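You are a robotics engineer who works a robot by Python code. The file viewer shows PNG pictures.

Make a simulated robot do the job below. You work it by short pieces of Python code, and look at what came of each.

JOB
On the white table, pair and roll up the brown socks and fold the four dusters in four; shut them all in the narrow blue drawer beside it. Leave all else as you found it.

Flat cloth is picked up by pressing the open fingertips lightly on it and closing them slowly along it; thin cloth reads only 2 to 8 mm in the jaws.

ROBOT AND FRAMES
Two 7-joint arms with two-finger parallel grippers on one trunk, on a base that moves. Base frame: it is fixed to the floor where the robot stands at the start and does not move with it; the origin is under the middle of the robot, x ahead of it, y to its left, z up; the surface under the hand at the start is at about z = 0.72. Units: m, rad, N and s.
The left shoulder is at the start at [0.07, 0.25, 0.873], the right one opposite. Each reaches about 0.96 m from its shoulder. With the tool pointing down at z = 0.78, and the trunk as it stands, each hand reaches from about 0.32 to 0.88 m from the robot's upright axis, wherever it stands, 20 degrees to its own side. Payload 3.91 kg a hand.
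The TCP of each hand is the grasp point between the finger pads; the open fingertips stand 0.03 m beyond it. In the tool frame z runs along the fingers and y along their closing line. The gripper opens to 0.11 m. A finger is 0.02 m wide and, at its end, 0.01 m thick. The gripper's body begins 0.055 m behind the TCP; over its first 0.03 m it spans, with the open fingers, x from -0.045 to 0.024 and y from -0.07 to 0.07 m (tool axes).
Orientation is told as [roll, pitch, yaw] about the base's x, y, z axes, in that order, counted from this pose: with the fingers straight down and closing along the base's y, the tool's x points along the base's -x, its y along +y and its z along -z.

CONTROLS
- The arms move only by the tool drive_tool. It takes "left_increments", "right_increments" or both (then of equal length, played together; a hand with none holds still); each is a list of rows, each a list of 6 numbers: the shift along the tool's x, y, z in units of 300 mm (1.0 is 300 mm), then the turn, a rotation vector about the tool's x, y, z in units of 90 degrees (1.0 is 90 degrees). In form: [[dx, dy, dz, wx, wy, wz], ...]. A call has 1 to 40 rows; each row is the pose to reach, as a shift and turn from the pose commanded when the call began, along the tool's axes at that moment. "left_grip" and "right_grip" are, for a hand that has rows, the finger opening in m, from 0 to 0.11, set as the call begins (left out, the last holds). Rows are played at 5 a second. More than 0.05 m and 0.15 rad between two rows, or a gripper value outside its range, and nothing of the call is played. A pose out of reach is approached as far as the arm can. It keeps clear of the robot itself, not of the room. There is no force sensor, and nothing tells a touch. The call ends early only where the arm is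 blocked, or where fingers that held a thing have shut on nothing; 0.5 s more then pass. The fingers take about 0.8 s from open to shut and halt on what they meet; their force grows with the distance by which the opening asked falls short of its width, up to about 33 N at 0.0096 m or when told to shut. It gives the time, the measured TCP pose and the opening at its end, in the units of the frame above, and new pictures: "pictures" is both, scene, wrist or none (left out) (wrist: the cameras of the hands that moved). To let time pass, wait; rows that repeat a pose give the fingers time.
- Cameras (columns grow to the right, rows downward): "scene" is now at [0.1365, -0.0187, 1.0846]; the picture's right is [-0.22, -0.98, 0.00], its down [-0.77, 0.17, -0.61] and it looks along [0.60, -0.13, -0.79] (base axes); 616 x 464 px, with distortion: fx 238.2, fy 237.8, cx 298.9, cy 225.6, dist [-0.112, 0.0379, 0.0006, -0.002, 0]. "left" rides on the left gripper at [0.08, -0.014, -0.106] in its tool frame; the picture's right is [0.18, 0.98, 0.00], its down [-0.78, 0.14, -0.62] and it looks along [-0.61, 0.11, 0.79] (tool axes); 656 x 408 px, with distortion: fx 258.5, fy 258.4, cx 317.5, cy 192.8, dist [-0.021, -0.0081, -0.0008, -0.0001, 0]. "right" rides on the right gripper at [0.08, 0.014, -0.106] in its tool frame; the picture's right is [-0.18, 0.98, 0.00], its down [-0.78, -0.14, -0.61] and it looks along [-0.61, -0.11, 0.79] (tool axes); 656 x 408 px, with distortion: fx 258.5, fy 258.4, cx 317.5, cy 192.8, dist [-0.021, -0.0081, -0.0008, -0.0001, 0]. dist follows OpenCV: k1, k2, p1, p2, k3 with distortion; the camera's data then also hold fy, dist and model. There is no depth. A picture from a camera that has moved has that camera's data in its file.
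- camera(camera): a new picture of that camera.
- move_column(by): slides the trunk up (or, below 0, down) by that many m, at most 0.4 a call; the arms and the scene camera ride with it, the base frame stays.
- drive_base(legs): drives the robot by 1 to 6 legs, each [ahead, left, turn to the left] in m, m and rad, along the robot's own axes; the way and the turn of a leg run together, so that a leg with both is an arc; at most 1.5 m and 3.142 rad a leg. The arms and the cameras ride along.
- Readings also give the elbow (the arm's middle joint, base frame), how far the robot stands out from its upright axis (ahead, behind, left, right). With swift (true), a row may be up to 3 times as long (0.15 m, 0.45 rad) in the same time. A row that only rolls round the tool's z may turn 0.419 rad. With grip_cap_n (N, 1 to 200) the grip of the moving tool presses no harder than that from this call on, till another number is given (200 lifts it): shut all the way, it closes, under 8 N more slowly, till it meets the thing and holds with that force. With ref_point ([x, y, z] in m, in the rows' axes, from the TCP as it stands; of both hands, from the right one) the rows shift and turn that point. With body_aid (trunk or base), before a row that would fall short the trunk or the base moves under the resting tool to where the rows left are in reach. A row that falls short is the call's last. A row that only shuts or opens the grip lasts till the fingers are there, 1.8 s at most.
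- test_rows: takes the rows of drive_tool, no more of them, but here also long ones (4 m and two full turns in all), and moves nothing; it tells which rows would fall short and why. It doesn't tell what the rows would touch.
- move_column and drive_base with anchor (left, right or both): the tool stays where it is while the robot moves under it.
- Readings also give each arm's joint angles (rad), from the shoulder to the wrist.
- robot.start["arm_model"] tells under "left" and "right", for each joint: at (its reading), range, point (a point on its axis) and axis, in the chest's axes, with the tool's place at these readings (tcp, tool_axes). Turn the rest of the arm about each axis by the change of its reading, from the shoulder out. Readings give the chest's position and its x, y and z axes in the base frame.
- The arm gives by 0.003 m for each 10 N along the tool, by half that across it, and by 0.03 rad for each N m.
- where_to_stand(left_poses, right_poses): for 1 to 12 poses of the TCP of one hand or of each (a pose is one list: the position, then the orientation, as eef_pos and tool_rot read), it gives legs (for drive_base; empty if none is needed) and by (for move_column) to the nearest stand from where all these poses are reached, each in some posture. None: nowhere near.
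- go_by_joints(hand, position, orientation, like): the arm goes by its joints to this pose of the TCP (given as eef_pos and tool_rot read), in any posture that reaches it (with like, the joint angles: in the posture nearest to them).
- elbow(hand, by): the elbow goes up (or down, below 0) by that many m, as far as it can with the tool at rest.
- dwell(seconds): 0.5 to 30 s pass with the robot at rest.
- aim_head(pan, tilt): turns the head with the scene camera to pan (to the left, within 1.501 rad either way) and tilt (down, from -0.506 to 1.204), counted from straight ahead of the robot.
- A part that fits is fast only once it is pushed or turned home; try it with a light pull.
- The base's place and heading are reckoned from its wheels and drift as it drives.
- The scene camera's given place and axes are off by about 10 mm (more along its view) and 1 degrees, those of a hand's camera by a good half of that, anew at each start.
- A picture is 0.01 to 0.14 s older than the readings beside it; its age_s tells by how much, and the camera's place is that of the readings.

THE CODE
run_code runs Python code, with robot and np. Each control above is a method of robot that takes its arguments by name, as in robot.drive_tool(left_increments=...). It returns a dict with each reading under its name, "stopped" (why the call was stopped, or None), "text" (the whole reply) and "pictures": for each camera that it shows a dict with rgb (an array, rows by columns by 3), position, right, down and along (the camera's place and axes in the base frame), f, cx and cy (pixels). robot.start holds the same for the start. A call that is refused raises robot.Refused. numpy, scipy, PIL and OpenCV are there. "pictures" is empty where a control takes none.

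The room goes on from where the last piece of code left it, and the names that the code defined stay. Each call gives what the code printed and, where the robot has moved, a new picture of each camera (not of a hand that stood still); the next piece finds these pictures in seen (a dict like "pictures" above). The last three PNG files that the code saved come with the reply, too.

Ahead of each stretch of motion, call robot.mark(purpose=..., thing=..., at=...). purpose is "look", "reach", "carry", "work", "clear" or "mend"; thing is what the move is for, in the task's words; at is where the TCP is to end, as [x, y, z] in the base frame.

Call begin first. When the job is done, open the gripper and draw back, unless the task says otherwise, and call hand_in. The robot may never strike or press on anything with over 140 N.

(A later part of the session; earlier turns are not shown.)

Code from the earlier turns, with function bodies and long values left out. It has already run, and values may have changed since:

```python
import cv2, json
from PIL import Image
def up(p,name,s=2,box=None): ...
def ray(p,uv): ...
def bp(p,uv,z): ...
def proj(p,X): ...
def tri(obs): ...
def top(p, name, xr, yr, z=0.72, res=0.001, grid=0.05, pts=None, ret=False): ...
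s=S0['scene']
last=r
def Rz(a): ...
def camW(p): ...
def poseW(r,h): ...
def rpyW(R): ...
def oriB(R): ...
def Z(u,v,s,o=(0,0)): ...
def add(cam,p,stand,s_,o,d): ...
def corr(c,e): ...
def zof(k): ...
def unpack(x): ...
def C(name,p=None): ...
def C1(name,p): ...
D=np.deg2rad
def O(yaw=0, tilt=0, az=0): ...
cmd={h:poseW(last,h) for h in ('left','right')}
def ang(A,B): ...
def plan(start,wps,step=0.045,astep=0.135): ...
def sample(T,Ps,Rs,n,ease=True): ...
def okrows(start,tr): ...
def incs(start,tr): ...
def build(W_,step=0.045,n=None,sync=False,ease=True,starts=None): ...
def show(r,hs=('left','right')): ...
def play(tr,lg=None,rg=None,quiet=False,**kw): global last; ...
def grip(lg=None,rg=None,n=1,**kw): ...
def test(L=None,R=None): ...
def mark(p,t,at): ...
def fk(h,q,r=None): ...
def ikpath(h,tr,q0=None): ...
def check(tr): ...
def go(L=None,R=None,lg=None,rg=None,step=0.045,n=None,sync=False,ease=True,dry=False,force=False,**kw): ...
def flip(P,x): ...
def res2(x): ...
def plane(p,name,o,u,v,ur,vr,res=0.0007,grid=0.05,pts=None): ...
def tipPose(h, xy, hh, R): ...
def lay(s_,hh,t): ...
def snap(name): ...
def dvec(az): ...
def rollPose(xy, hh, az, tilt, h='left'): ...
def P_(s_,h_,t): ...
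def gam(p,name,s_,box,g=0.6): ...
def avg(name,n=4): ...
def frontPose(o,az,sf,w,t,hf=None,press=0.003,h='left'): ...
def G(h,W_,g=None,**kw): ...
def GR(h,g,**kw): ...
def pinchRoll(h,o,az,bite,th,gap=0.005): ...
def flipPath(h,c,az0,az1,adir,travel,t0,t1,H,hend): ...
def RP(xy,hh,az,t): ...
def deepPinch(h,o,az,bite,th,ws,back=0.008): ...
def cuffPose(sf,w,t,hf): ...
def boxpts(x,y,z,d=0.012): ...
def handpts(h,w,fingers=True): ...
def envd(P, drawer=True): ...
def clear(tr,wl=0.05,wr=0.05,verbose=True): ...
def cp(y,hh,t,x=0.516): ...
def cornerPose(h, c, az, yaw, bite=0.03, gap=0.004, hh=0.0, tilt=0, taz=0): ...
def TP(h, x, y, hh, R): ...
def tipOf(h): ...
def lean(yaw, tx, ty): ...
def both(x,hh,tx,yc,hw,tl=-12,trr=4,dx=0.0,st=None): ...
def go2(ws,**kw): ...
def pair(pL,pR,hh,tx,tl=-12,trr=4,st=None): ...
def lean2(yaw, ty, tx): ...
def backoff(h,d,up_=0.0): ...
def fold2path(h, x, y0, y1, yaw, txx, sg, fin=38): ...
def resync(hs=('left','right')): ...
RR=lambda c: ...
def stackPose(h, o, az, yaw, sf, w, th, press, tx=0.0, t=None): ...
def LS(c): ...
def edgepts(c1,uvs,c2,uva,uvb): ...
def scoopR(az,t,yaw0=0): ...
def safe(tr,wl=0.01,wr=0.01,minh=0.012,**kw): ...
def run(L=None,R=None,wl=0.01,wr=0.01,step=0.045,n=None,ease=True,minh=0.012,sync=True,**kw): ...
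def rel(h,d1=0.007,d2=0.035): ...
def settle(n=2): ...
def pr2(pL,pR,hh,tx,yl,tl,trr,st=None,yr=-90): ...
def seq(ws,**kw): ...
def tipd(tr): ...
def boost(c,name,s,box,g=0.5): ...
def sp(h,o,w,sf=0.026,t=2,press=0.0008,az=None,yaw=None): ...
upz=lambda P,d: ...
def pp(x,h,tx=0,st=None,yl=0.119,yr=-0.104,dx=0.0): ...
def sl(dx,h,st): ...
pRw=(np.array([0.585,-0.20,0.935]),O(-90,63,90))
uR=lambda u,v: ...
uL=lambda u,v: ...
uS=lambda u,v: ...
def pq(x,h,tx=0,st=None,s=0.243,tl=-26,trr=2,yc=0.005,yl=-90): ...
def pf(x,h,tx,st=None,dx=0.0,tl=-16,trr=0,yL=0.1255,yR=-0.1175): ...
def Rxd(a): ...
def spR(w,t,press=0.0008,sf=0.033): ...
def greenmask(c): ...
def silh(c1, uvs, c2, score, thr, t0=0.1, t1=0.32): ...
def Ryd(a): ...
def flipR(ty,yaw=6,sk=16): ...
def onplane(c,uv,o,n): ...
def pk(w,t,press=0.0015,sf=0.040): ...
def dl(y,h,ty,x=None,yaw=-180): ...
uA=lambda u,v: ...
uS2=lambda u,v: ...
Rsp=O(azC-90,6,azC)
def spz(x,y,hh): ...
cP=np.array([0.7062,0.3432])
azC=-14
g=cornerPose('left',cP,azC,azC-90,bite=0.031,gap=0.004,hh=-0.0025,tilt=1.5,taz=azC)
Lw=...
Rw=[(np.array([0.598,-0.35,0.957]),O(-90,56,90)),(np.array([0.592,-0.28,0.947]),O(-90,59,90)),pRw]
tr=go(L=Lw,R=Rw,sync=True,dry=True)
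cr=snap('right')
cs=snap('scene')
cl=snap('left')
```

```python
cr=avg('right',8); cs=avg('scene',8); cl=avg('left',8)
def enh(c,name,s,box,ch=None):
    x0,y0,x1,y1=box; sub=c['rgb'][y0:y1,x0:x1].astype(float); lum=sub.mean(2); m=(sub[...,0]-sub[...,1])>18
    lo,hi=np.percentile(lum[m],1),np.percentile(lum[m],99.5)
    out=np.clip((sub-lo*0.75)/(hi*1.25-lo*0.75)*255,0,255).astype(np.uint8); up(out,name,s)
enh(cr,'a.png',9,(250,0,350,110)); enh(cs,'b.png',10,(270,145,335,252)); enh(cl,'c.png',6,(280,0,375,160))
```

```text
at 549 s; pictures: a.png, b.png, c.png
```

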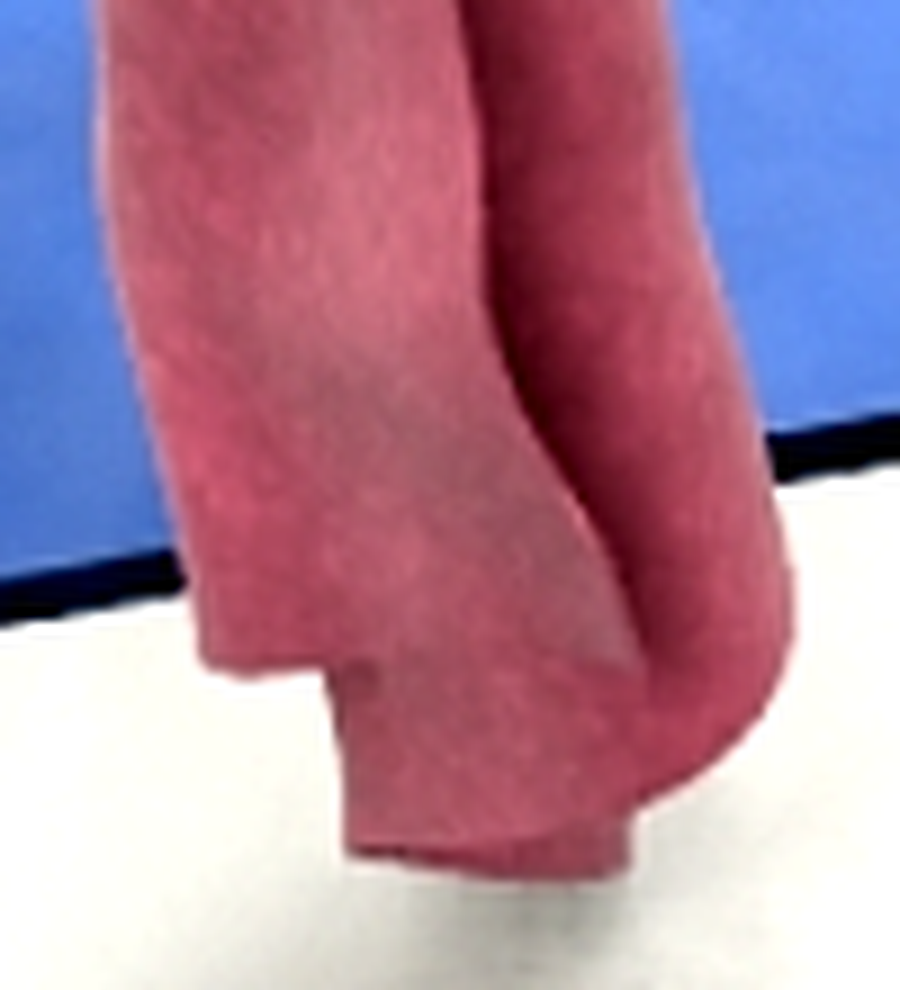

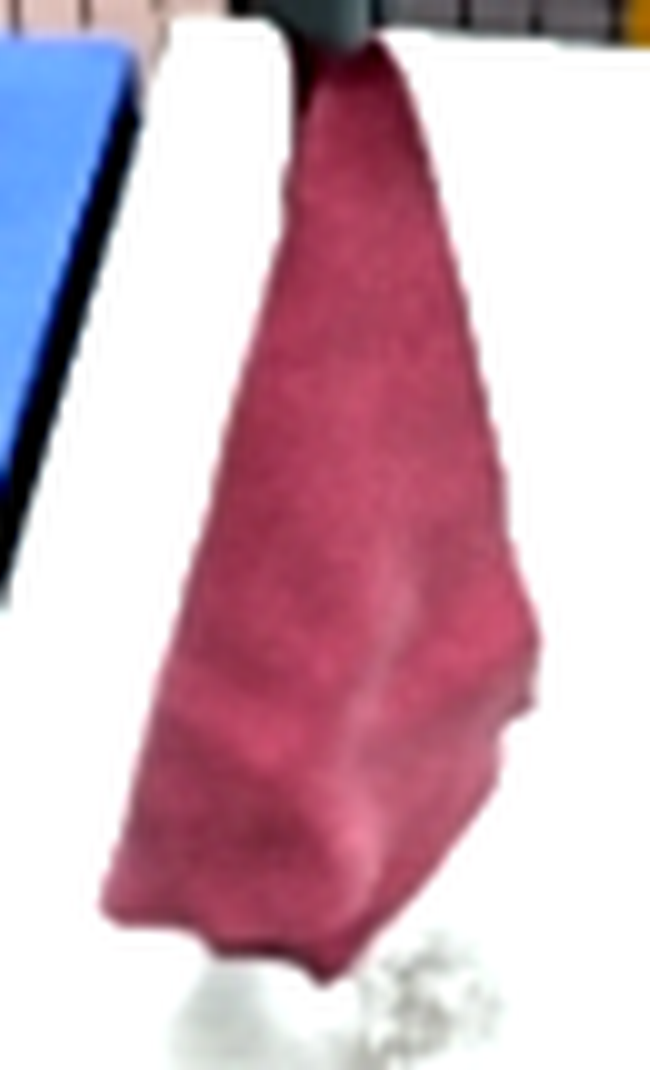

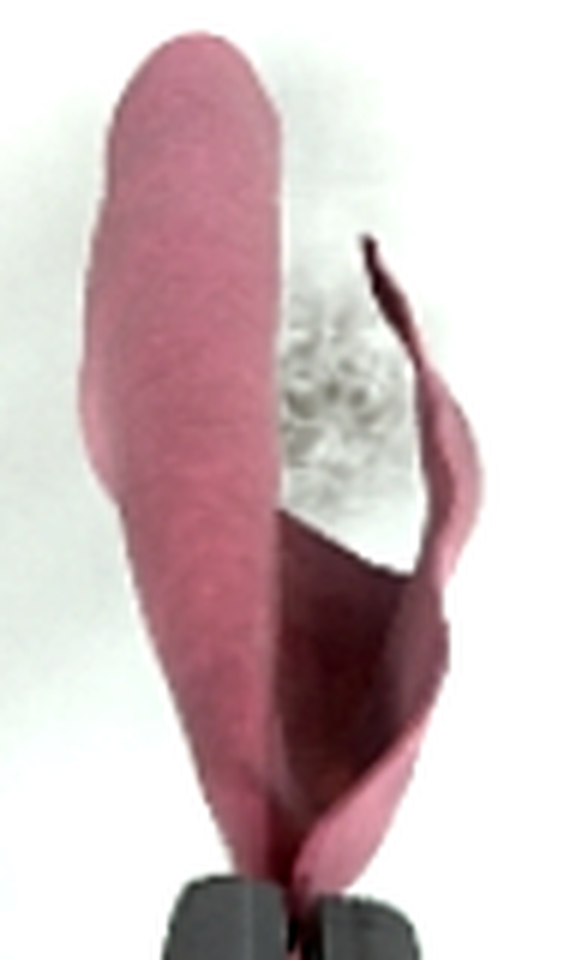

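```python
uR=lambda u,v:Z(u,v,9,(250,0)); uS=lambda u,v:Z(u,v,10,(270,145)); uL=lambda u,v:Z(u,v,6,(280,0)); L_=LS(cl)
T=tipOf('left')+[0,0,0.7145]
for nm,o in dict(c1=[(cr,uR(640,670)),(cs,uS(535,705))],c2=[(cr,uR(640,670)),(cs,uS(500,740))],c3=[(cr,uR(205,665)),(cs,uS(325,985))],low=[(cr,uR(348,855)),(cs,uS(325,985))],low2=[(cr,uR(630,875)),(cs,uS(325,985))],low3=[(cr,uR(348,855)),(cs,uS(215,955))]).items():
    X,e=tri(o); print(nm,np.round(X,3),e,round(np.linalg.norm(X-T),3),np.round((proj(L_,X)-[280,0])*6))
im=np.array(Image.fromarray(cs['rgb']).crop((270,145,335,252)).resize((650,1070),Image.LANCZOS))
d=ray(cr,uR(640,670))[0]
for t in np.arange(0.26,0.42,0.01):
    X=np.array(cr['position'])+t*d; u,v=proj(cs,X); cv2.circle(im,(int((u-270+.5)*10),int((v-145+.5)*10)),4,(0,0,255),1); print(round(t,2),np.round(X,3),round(np.linalg.norm(X-T),3)) if 0.29<t<0.36 else None
Image.fromarray(im).save('a.png')
```

```text
c1 [ 0.592 -0.006  0.842] [array([ 0.2, -0.4]), array([0.1, 0.1])] 0.242 [430. 644.]
c2 [0.59  0.004 0.83 ] [array([-0.9,  1.6]), array([-0.3, -0.7])] 0.251 [410. 590.]
c3 [0.521 0.05  0.804] [array([-2.2,  4.1]), array([-1.1, -2. ])] 0.274 [ 87. 445.]
low [0.538 0.048 0.77 ] [array([ 0., -0.]), array([-0., -0.])] 0.306 [160. 401.]
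low2 [0.574 0.057 0.734] [array([-4. ,  6.3]), array([-1.6, -3.2])] 0.341 [284. 301.]
low3 [0.541 0.076 0.758] [array([ 3.6, -7.3]), array([2.1, 3.5])] 0.318 [146. 276.]
0.29 [ 0.593 -0.028  0.86 ] 0.232
0.3 [ 0.593 -0.021  0.854] 0.235
0.31 [ 0.592 -0.013  0.847] 0.239
0.32 [ 0.592 -0.006  0.841] 0.243
0.33 [0.592 0.002 0.834] 0.247
0.34 [0.591 0.01  0.828] 0.252
0.35 [0.591 0.017 0.821] 0.257
at 549 s; pictures: a.png
```

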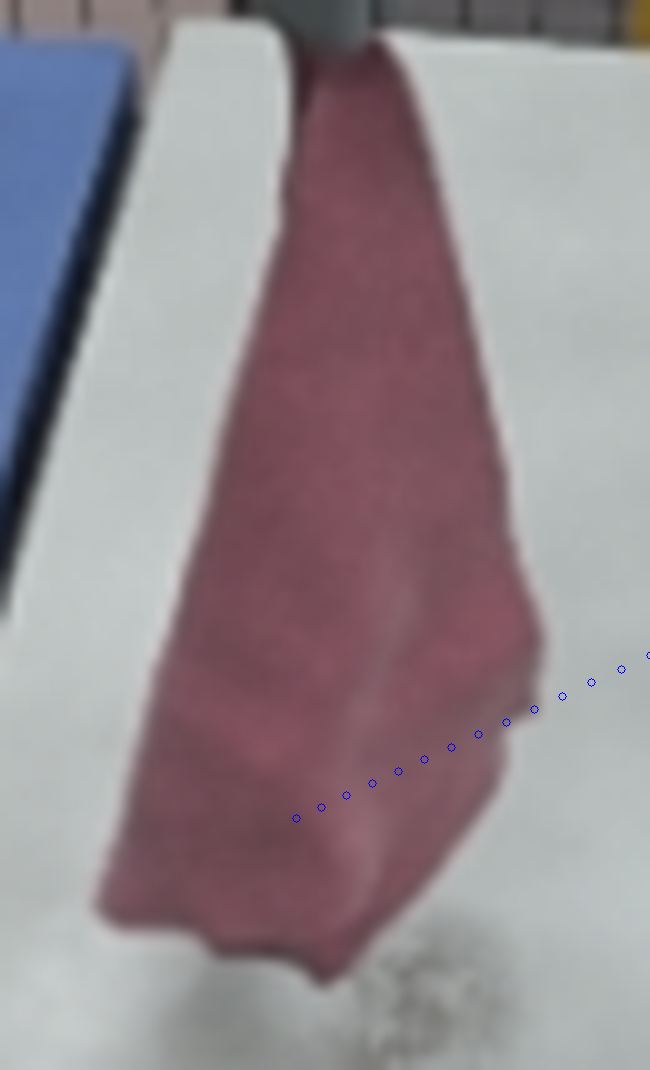

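```python
Lw=[(*TP('left',0.595,0.055,0.36,O(-187,0,0)),0.02)]
tr=go(L=Lw,dry=True,n=12); clear(tr,0.004,0.04)
mark('carry','pink duster',Lw[-1][0])
safe(tr,0.004,0.04)
robot.dwell(seconds=2.0)
cr=avg('right',4); cs=avg('scene',4); cl=avg('left',4)
enh(cr,'a.png',7,(230,0,370,130)); enh(cs,'b.png',10,(275,140,345,252)); enh(cl,'c.png',5,(260,0,410,170))
```

```text
12 every row is in reach
hands 0.229 @ 4 | body-env L,R [0.452 0.204] [0 0] | all-env L,R [0.367 0.196] [0 0] n 12
hands 0.229 @ 4 | body-env L,R [0.452 0.204] [0 0] | all-env L,R [0.367 0.196] [0 0] n 12
left p [0.5946 0.0467 1.1146] err [-2.  -2.3  1.1] [ 0.004 -0.001 -0.002] w 0.0019 q [1.798, 0.379, -1.456, 1.546, 1.773, -1.772, -2.066] elb [0.44 0.38 1.23]
t 551.7 stopped None chest z 1.1417
at 555 s; pictures: scene, left, a.png, b.png, c.png
```

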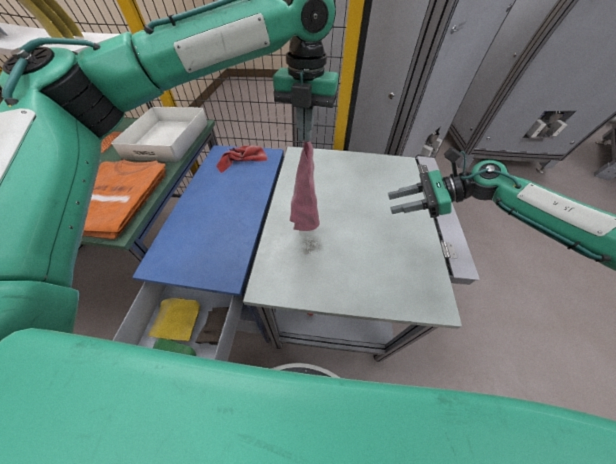

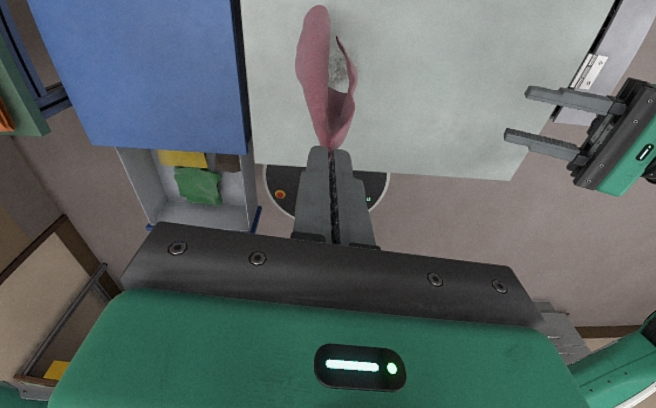

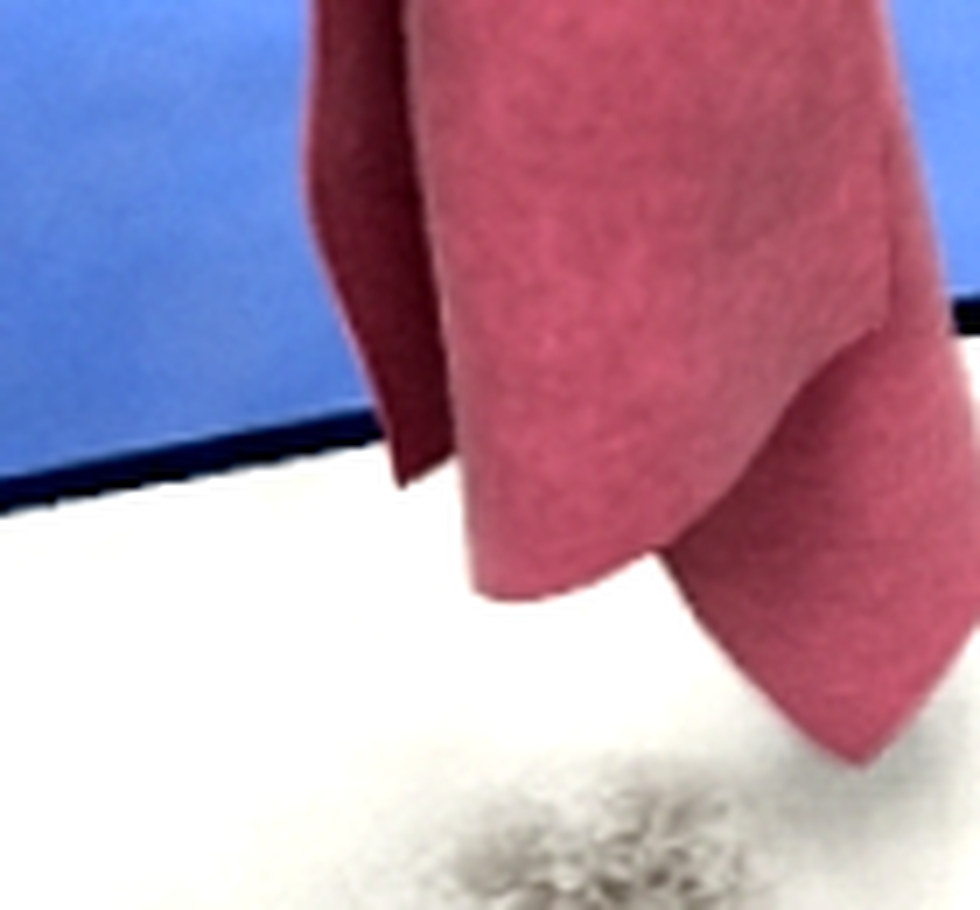

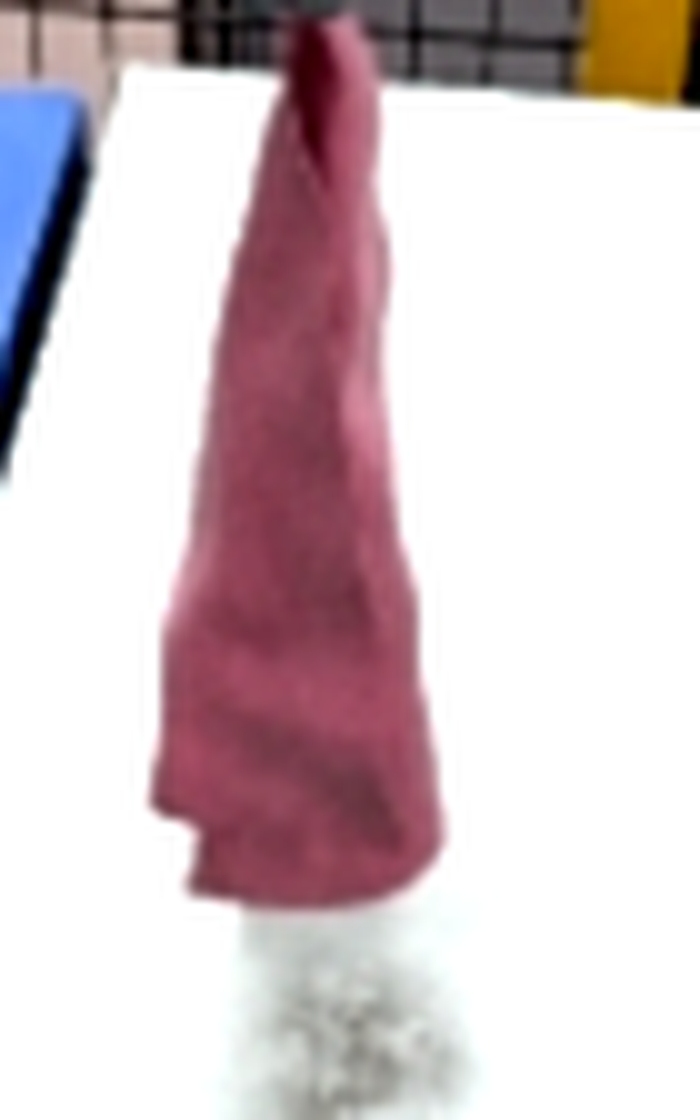

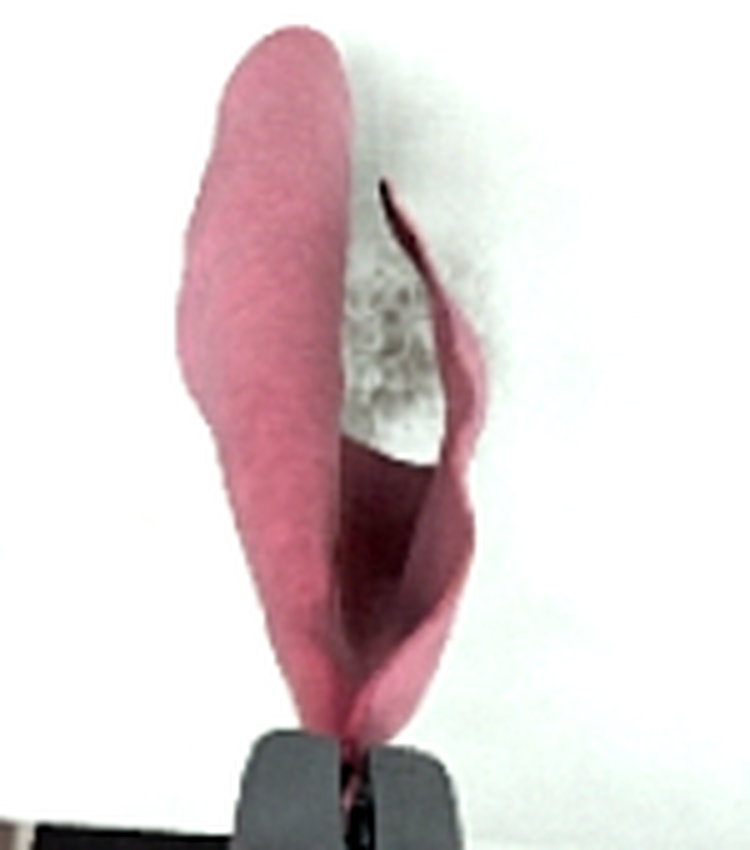

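```python
def moved(c,ang,o0,o1):
    q=dict(c); R_=Rz(D(ang)); q['position']=R_@(np.array(c['position'])-o0)+o1
    for k in ('right','down','along'): q[k]=R_@np.array(c[k])
    return q
crp=moved(cr,-72,np.array([0.565,0.055,0]),np.array([0.595,0.055,0]))
def curve3(c1,uvs,c2,poly):
    poly=np.array(poly); P=np.vstack([np.linspace(a,b,40) for a,b in zip(poly[:-1],poly[1:])]); out=[]
    for uv in uvs:
        best=min((tri([(c1,uv),(c2,p)]) for p in P),key=lambda r:np.abs(r[1][0]).sum()+np.abs(r[1][1]).sum()); out.append(best[0])
    return np.array(out)
u2=lambda u,v:Z(u,v,7,(230,0))
print(tri([(crp,uR(640,670)),(cr,u2(400,488))]))
E3=curve3(crp,[uR(*p) for p in [(640,670),(600,540),(540,440),(490,310),(480,150)]],cr,[u2(*p) for p in [(403,500),(385,420),(345,310),(310,210),(305,150),(312,0)]])
print(np.round(E3,4))
for uv in [(455,460),(447,380),(438,280),(425,170)]:
    print(np.round(onplane(cr,u2(*uv),np.array([0.55,0.015,0.85]),np.array([0,1,0])),4))
print(edgepts(cr,[u2(400,488),u2(452,458)],crp,uR(640,670),uR(530,650)))
```

```text
(array([0.5523, 0.0136, 0.8374]), [array([-1.2, -1.8]), array([-0.4,  2.1])])
[[0.5527 0.0133 0.8362]
 [0.5541 0.0153 0.8529]
 [0.5525 0.0198 0.8676]
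 [0.5516 0.0222 0.8842]
 [0.5559 0.0212 0.8991]]
[0.5636 0.015  0.8423]
[0.5657 0.015  0.8569]
[0.5684 0.015  0.8735]
[0.5706 0.015  0.8901]
[array([0.5525, 0.019 , 0.8359]), array([0.5608, 0.0314, 0.8301])]
at 555 s; pictures: none, as the robot has not moved
```

```python
Ra=O(-98,72,82)
def RT(p,R): return (np.array(p)-0.03*R[:,2]-np.array([-0.001,0,0.002]),R)
e1=RT([0.5475,0.033,0.880],Ra)
Rw=[(e1[0]-0.075*np.r_[dvec(82),0]+[0,0,0.012],Ra,0.04),(e1[0]-0.04*np.r_[dvec(82),0],Ra,0.02),(*e1,0.012)]
mark('reach','pink duster',RT([0.553,0.031,0.8475],Ra)[0])
run(R=Rw,rg=0.022,wl=0.004,wr=0.022)
cr=snap('right'); cs=snap('scene'); enh(cr,'a.png',5,(230,60,410,260)); enh(cs,'b.png',10,(275,170,365,252))
```

```text
hands 0.121 @ 9 | body-env L,R [0.452 0.145] [0 6] | all-env L,R [0.367 0.145] [0 6] n 10
right p [0.5443 0.0049 0.8894] err [-0.2  0.1  2.1] [ 0.003 -0.007  0.002] w 0.0222 q [1.157, 0.726, -1.566, 1.871, -0.946, 0.288, -1.073] elb [ 0.36 -0.5   1.02]
t 557.0 stopped None chest z 1.1421
at 557 s; pictures: scene, right, a.png, b.png
```

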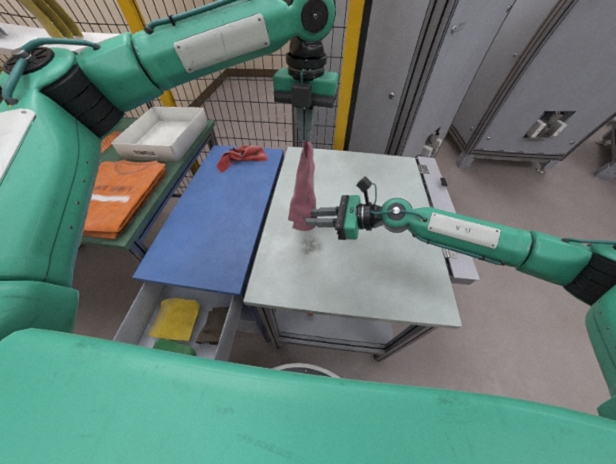

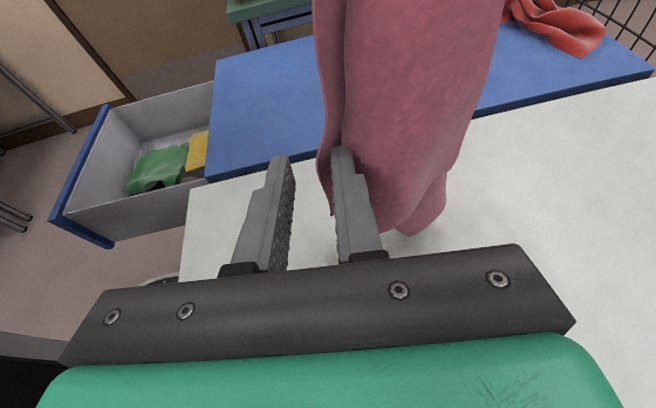

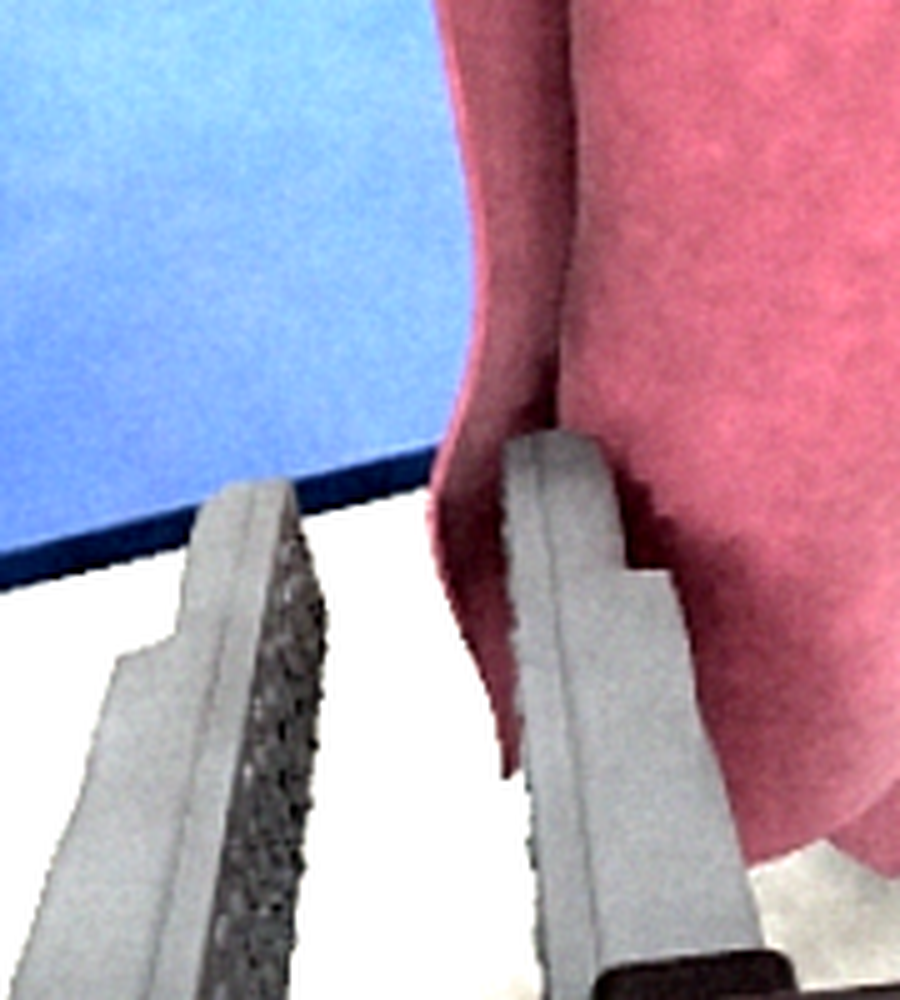

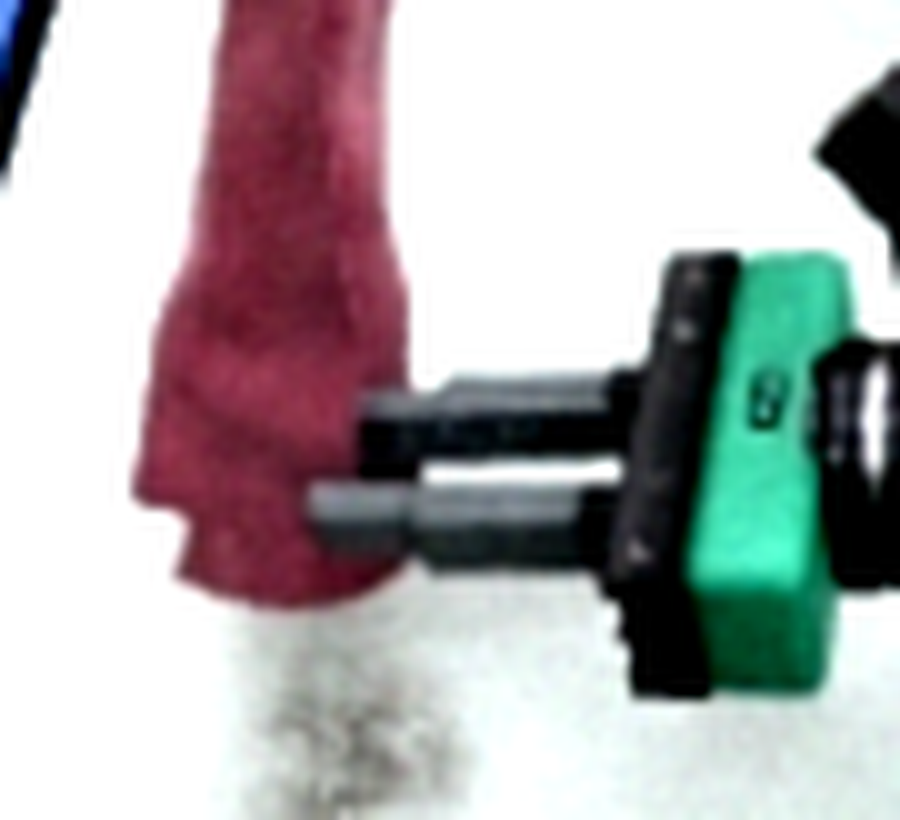

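```python
uv=Z(505,777,5,(230,60))
for z in (0.834,0.838,0.842): print(np.round(bp(cr,uv,z),4))
e2=RT([0.549,0.035,0.8465],Ra)
run(R=[(*e2,0.012)],wl=0.004,wr=0.022)
cr=snap('right'); cs=snap('scene'); enh(cr,'a.png',5,(230,60,410,260)); enh(cs,'b.png',10,(275,170,365,252))
print(np.round((proj(cs,cmd['right'][0]+Ra@np.array([[0.01,0.011,0.03],[-0.01,0.011,0.03],[0.01,0.011,0.015],[-0.01,0.011,0.015]]).T.reshape(3,-1)[:,0])-[275,170])*10))
```

```text
[0.5519 0.0251 0.834 ]
[0.5519 0.0228 0.838 ]
[0.5519 0.0205 0.842 ]
hands 0.126 @ 0 | body-env L,R [0.452 0.112] [0 3] | all-env L,R [0.367 0.112] [0 3] n 4
right p [0.5456 0.0068 0.8568] err [-0.4  0.1  3. ] [ 0.002 -0.007  0.001] w 0.0222 q [1.08, 0.703, -1.541, 1.819, -0.911, 0.298, -1.178] elb [ 0.35 -0.5   0.99]
t 558.7 stopped None chest z 1.1426
[326. 494.]
at 559 s; pictures: scene, right, a.png, b.png
```

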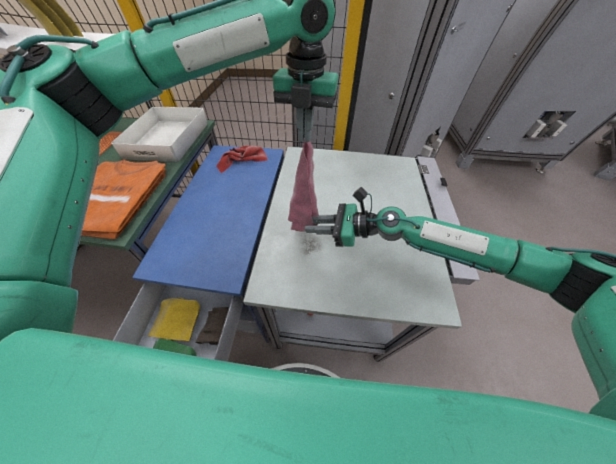

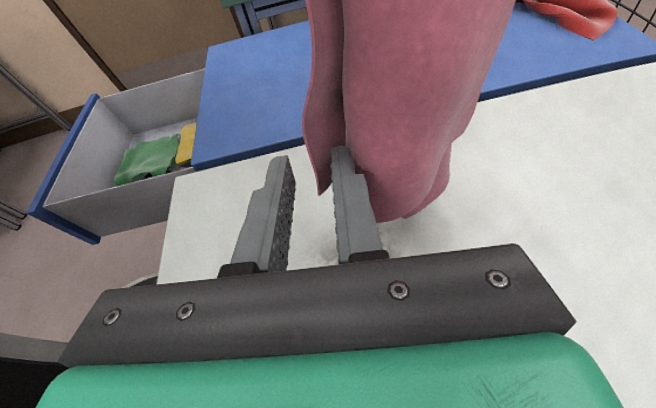

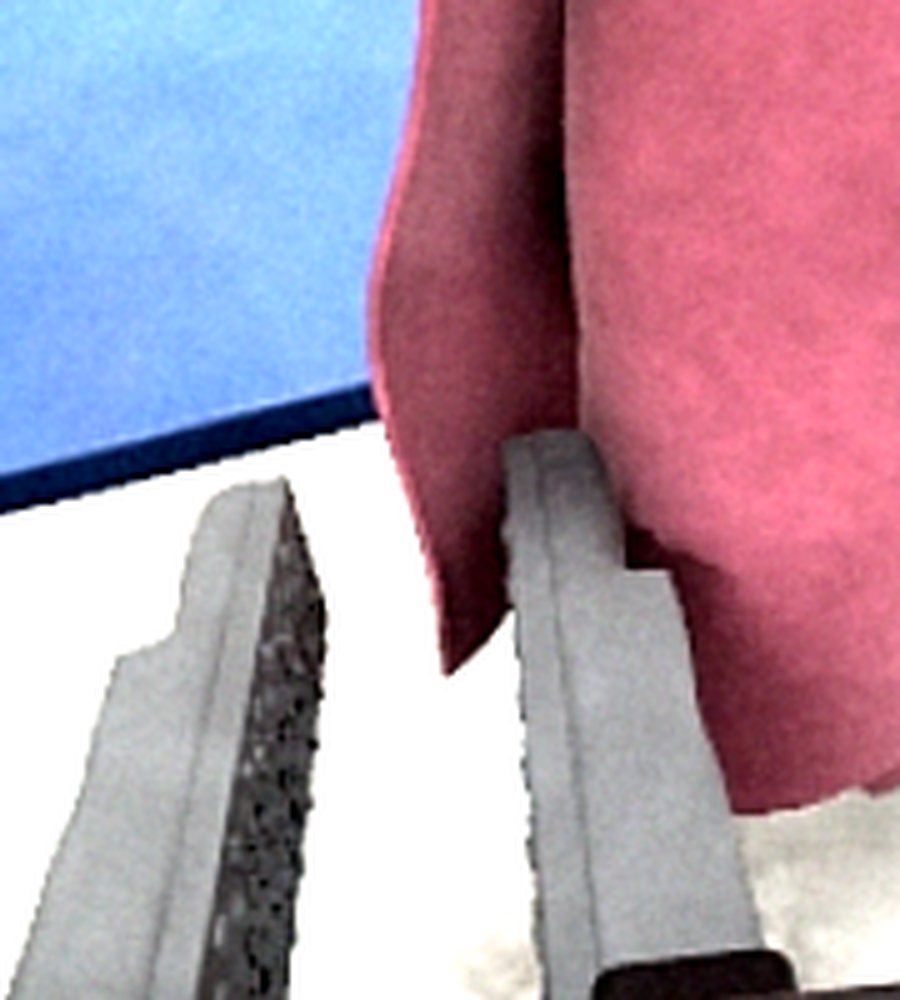

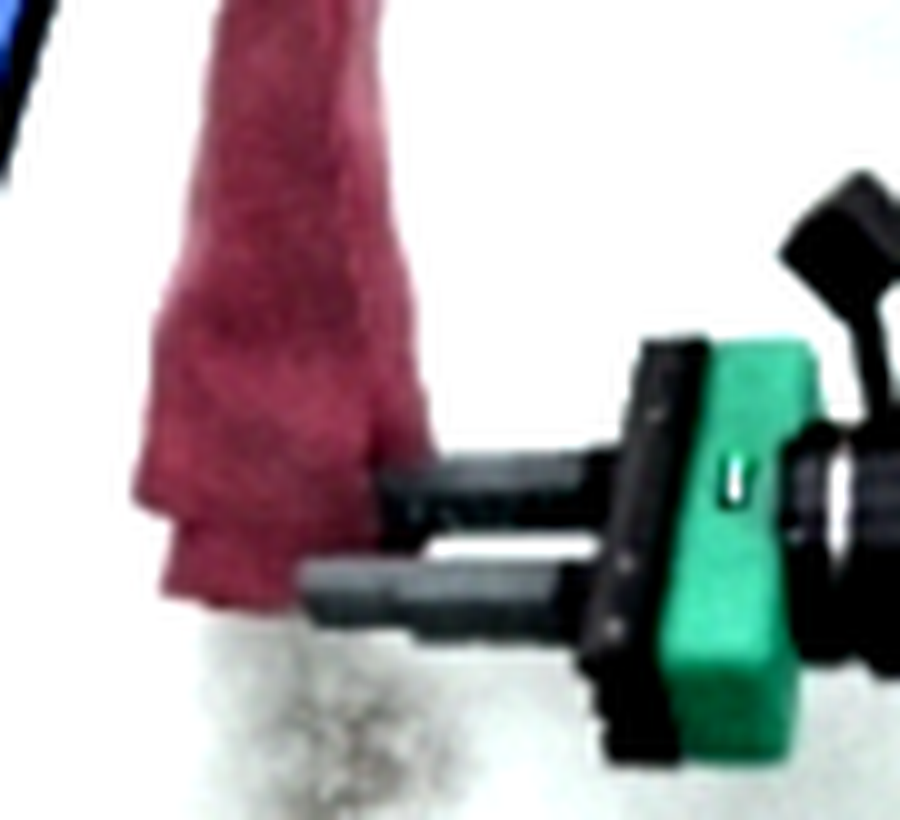

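```python
p,R=poseW(last,'right')
for yy in (0.0,0.003,0.006): print(np.round(R.T@(onplane(cr,Z(447,675,5,(230,60)),p+yy*R[:,1],R[:,1])-p),4))
print(np.round(R.T@(tri([(cr,Z(447,675,5,(230,60))),(cs,Z(385,560,10,(275,170)))])[0]-p),4))
r=grip(rg=0,grip_cap_n=20)
cr=snap('right'); cs=snap('scene'); enh(cr,'a.png',5,(230,60,410,260)); enh(cs,'b.png',10,(275,170,365,252))
```

```text
[-0.0287  0.      0.0391]
[-0.0116  0.003   0.0171]
[ 0.0056  0.006  -0.0049]
[-0.0109  0.0034  0.0174]
right p [0.5455 0.0075 0.8556] err [-0.6  0.7  1.8] [ 0.003 -0.003  0.002] w 0.0019 q [1.075, 0.702, -1.539, 1.817, -0.909, 0.3, -1.18] elb [ 0.35 -0.5   0.99]
t 560.5 stopped None chest z 1.1425
at 561 s; pictures: scene, right, a.png, b.png
```

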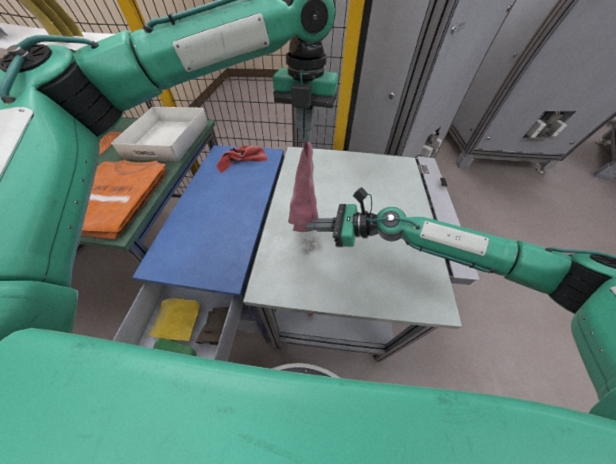

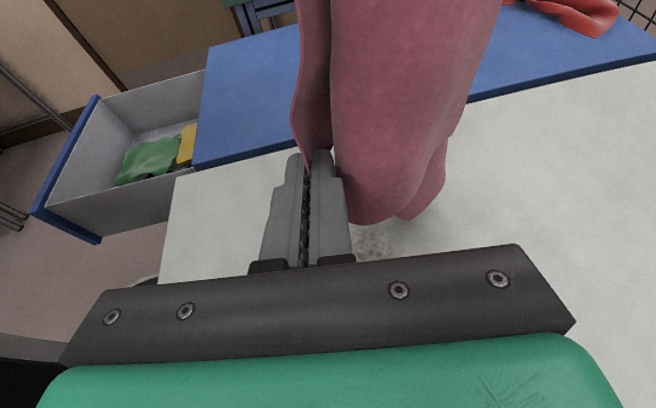

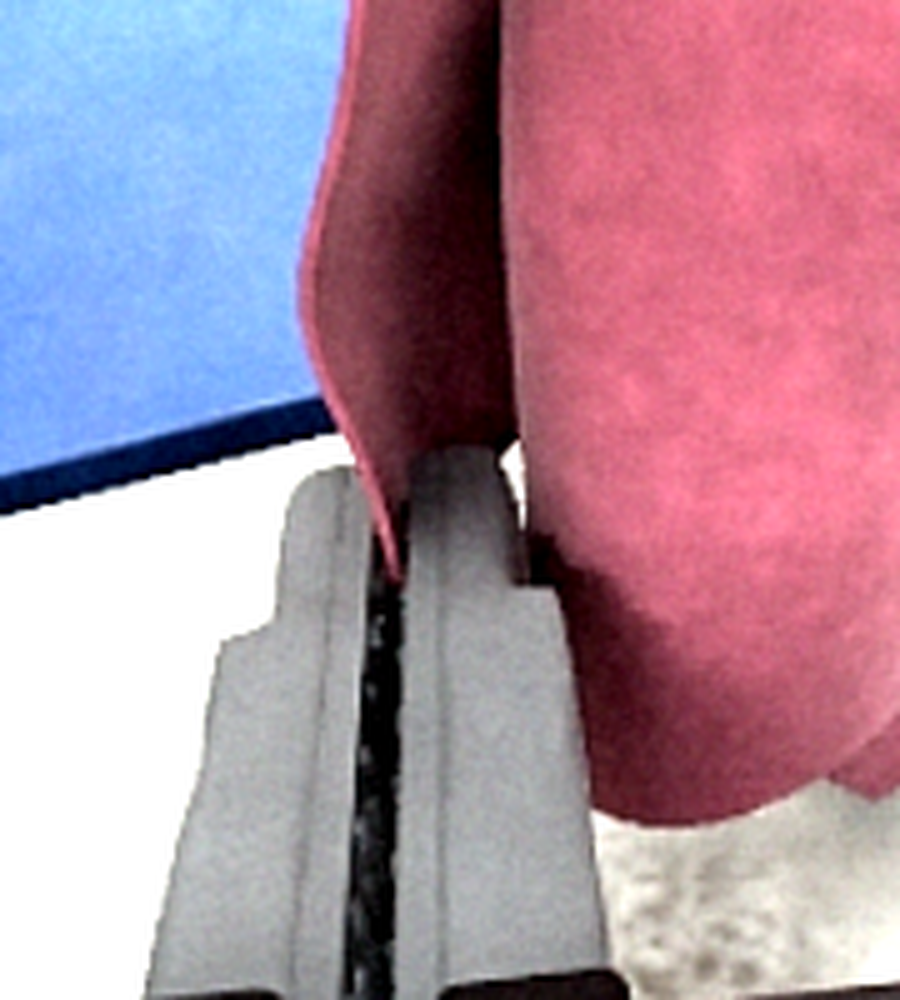

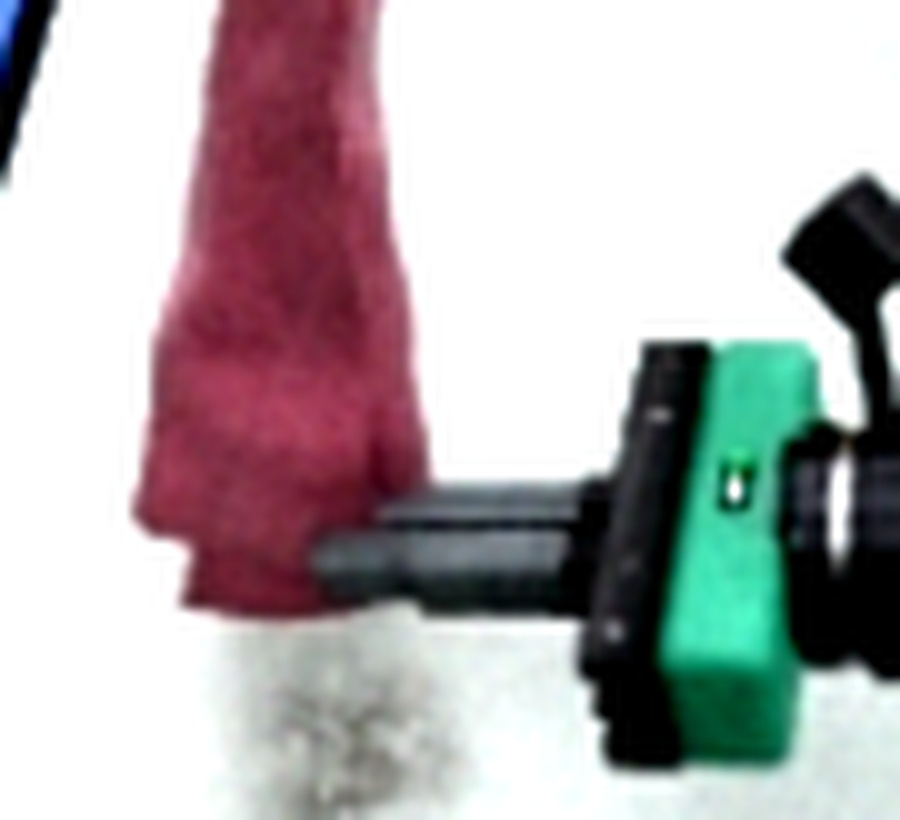

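```python
print(tipOf('left'),tipOf('right'))
w1=(TP('left',0.585,0.07,0.352,O(-130,4,290)),TP('right',0.555,-0.01,0.165,O(-96,60,84)))
w2=(TP('left',0.555,0.085,0.34,O(-60,10,285)),TP('right',0.54,-0.055,0.205,O(-94,42,86)))
w3=(TP('left',0.50,0.105,0.32,O(10,18,278)),TP('right',0.495,-0.095,0.255,O(-92,20,88)))
def pq(x,h,tx=0,st=None,s=0.24,tl=-26,trr=2,yc=0.005,yl=78): return pr2((x,yc+s/2),(x,yc-s/2),h,tx,yl,tl,trr,st)
wsS=[w1,w2,w3,pq(0.43,0.295,0,0.035)]
wsE=[pq(0.318,0.278,-20,0.028),pq(0.312,0.20,-21,0.025),pq(0.39,0.165,-18,0.03,tl=-24),pq(0.51,0.128,-12,0.04,tl=-22),pq(0.62,0.10,-5,0.035,tl=-20)]
def pf2(x,h,tx,Rl,st=None,dx=0.0,yL=0.1255,yR=-0.1145): return ((*TP('left',x-dx,yL,h,Rl),st),(*TP('right',x+dx,yR,h,lean(-90,tx,0)),st))
wsF=[pf2(0.56,0.112,3,O(74,20,278),0.035),pf2(0.51,0.096,13,O(66,24,296),0.03),pf2(0.47,0.06,24,O(57,29,310),0.025),pf2(0.447,0.016,31,O(50,33,318),0.02)]
tr=go2(wsS+wsE+wsF,dry=True); clear(tr,0.004,0.004); print(tipd(tr)[:40])
for h in tr:
    q=np.degrees([a[0] for a in ikpath(h,tr[h])]); print(h,np.round(q.min(0)),np.round(q.max(0)),np.round(q[-1]))
```

```text
[0.595 0.055 0.36 ] [0.55  0.035 0.13 ]
61 left hand would fall short: row 17, 18, 19, 20, 21, 22, 23, 24, 25, 26, 27, 28, 29, 30, 31, 32, 33, 34, 35, 36, 37, 38, 39, 40 (row 17: joint 7 at its end (1 is at the shoulder); short by 0.004 m and 1.78 rad; another posture of the arm reaches the last pose; with body_aid the robot looks for a place from which the rows are in reach)
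hands 0.077 @ 52 | body-env L,R [0.056 0.054] [60 60] | all-env L,R [0.016 0.008] [60 60] n 61
[0.234, 0.229, 0.224, 0.22, 0.216, 0.212, 0.209, 0.206, 0.204, 0.202, 0.2, 0.199, 0.197, 0.197, 0.196, 0.195, 0.195, 0.195, 0.196, 0.197, 0.198, 0.199, 0.202, 0.204, 0.206, 0.209, 0.212, 0.215, 0.219, 0.223, 0.227, 0.231, 0.235, 0.238, 0.24, 0.24, 0.24, 0.24, 0.24, 0.24]
left [  77.   22. -118.   88.   25. -101. -117.] [108.  58. -84. 138. 124. -46. 156.] [  77.   49. -118.  130.   25.  -49.  156.]
right [  62.   20. -138.   86. -150.   18.  -67.] [128.  44. -89. 133. -50.  71.  42.] [  93.   20. -138.  129. -150.   71.   42.]
at 561 s; pictures: scene
```

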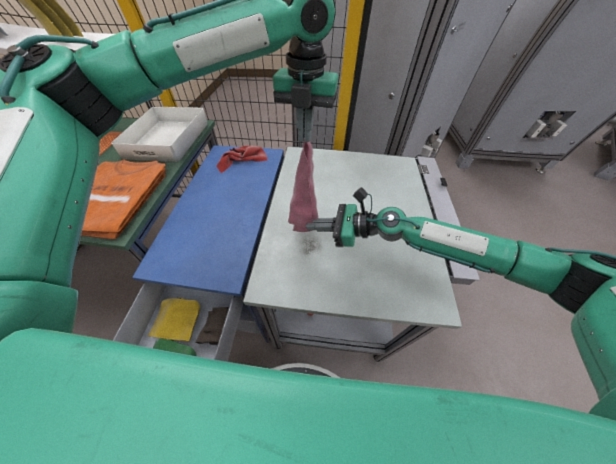

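```python
def yawof(R):
    # yaw of closing line
    y=R[:,1]; return np.degrees(np.arctan2(-y[0],y[1]))
for name,ws in (('S',wsS),('E',wsE),('F',wsF)):
    for w in ws:
        print(name,[ (np.round(p+0.03*R[:,2],3).tolist(), np.round(R[:,2],2).tolist(), round(yawof(R))) for p,R in w])
print({h:(np.round(cmd[h][0],3), np.round(cmd[h][1],2)) for h in cmd})
s=snap('scene'); up(s,'a.png',2)
l=snap('left'); up(l,'b.png',2)
r=snap('right'); up(r,'c.png',2)
```

```text
S [([0.587, 0.064, 1.076], [0.02, -0.07, -1.0], -130), ([0.555, -0.01, 0.88], [0.09, 0.86, -0.5], -96)]
S [([0.557, 0.079, 1.064], [0.04, -0.17, -0.98], -60), ([0.54, -0.055, 0.92], [0.05, 0.67, -0.74], -94)]
S [([0.502, 0.099, 1.043], [0.04, -0.31, -0.95], 10), ([0.495, -0.095, 0.97], [0.01, 0.34, -0.94], -92)]
Traceback (most recent call last):
  File "code228", line 7, in <module>
    print(name,[ (np.round(p+0.03*R[:,2],3).tolist(), np.round(R[:,2],2).tolist(), round(yawof(R))) for p,R in w])
                                                                                                        ^^^
ValueError: too many values to unpack (expected 2)
at 561 s; pictures: none, as the robot has not moved
```

```python
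print(wsS[3]); print(wsE[0]); 
print({h:(np.round(cmd[h][0],3), np.round(cmd[h][1],2)) for h in cmd})
s=snap('scene'); up(s,'a.png',2)
l=snap('left'); up(l,'b.png',2)
r=snap('right'); up(r,'c.png',2)
```

```text
((array([0.4316, 0.1322, 1.0455]), array([[-0.2079, -0.9781, -0.    ],
       [-0.8792,  0.1869, -0.4384],
       [ 0.4288, -0.0911, -0.8988]]), 0.035), (array([ 0.43  , -0.116 ,  1.0395]), array([[-0.    ,  1.    ,  0.    ],
       [ 0.9994,  0.    ,  0.0349],
       [ 0.0349,  0.    , -0.9994]]), 0.035))
((array([0.3288, 0.1322, 1.0268]), array([[-0.0487, -0.9503, -0.3074],
       [-0.8792,  0.1869, -0.4384],
       [ 0.474 ,  0.2489, -0.8446]]), 0.028), (array([ 0.3283, -0.116 ,  1.0207]), array([[ 0.0119,  0.9397, -0.3418],
       [ 0.9994,  0.    ,  0.0349],
       [ 0.0328, -0.342 , -0.9391]]), 0.028))
{'left': (array([0.597, 0.049, 1.114]), array([[ 0.99, -0.12, -0.  ],
       [-0.12, -0.99, -0.  ],
       [ 0.  ,  0.  , -1.  ]])), 'right': (array([0.546, 0.007, 0.854]), array([[ 0.04,  0.99,  0.13],
       [ 0.31, -0.14,  0.94],
       [ 0.95,  0.  , -0.31]]))}
at 561 s; pictures: a.png, b.png, c.png
```

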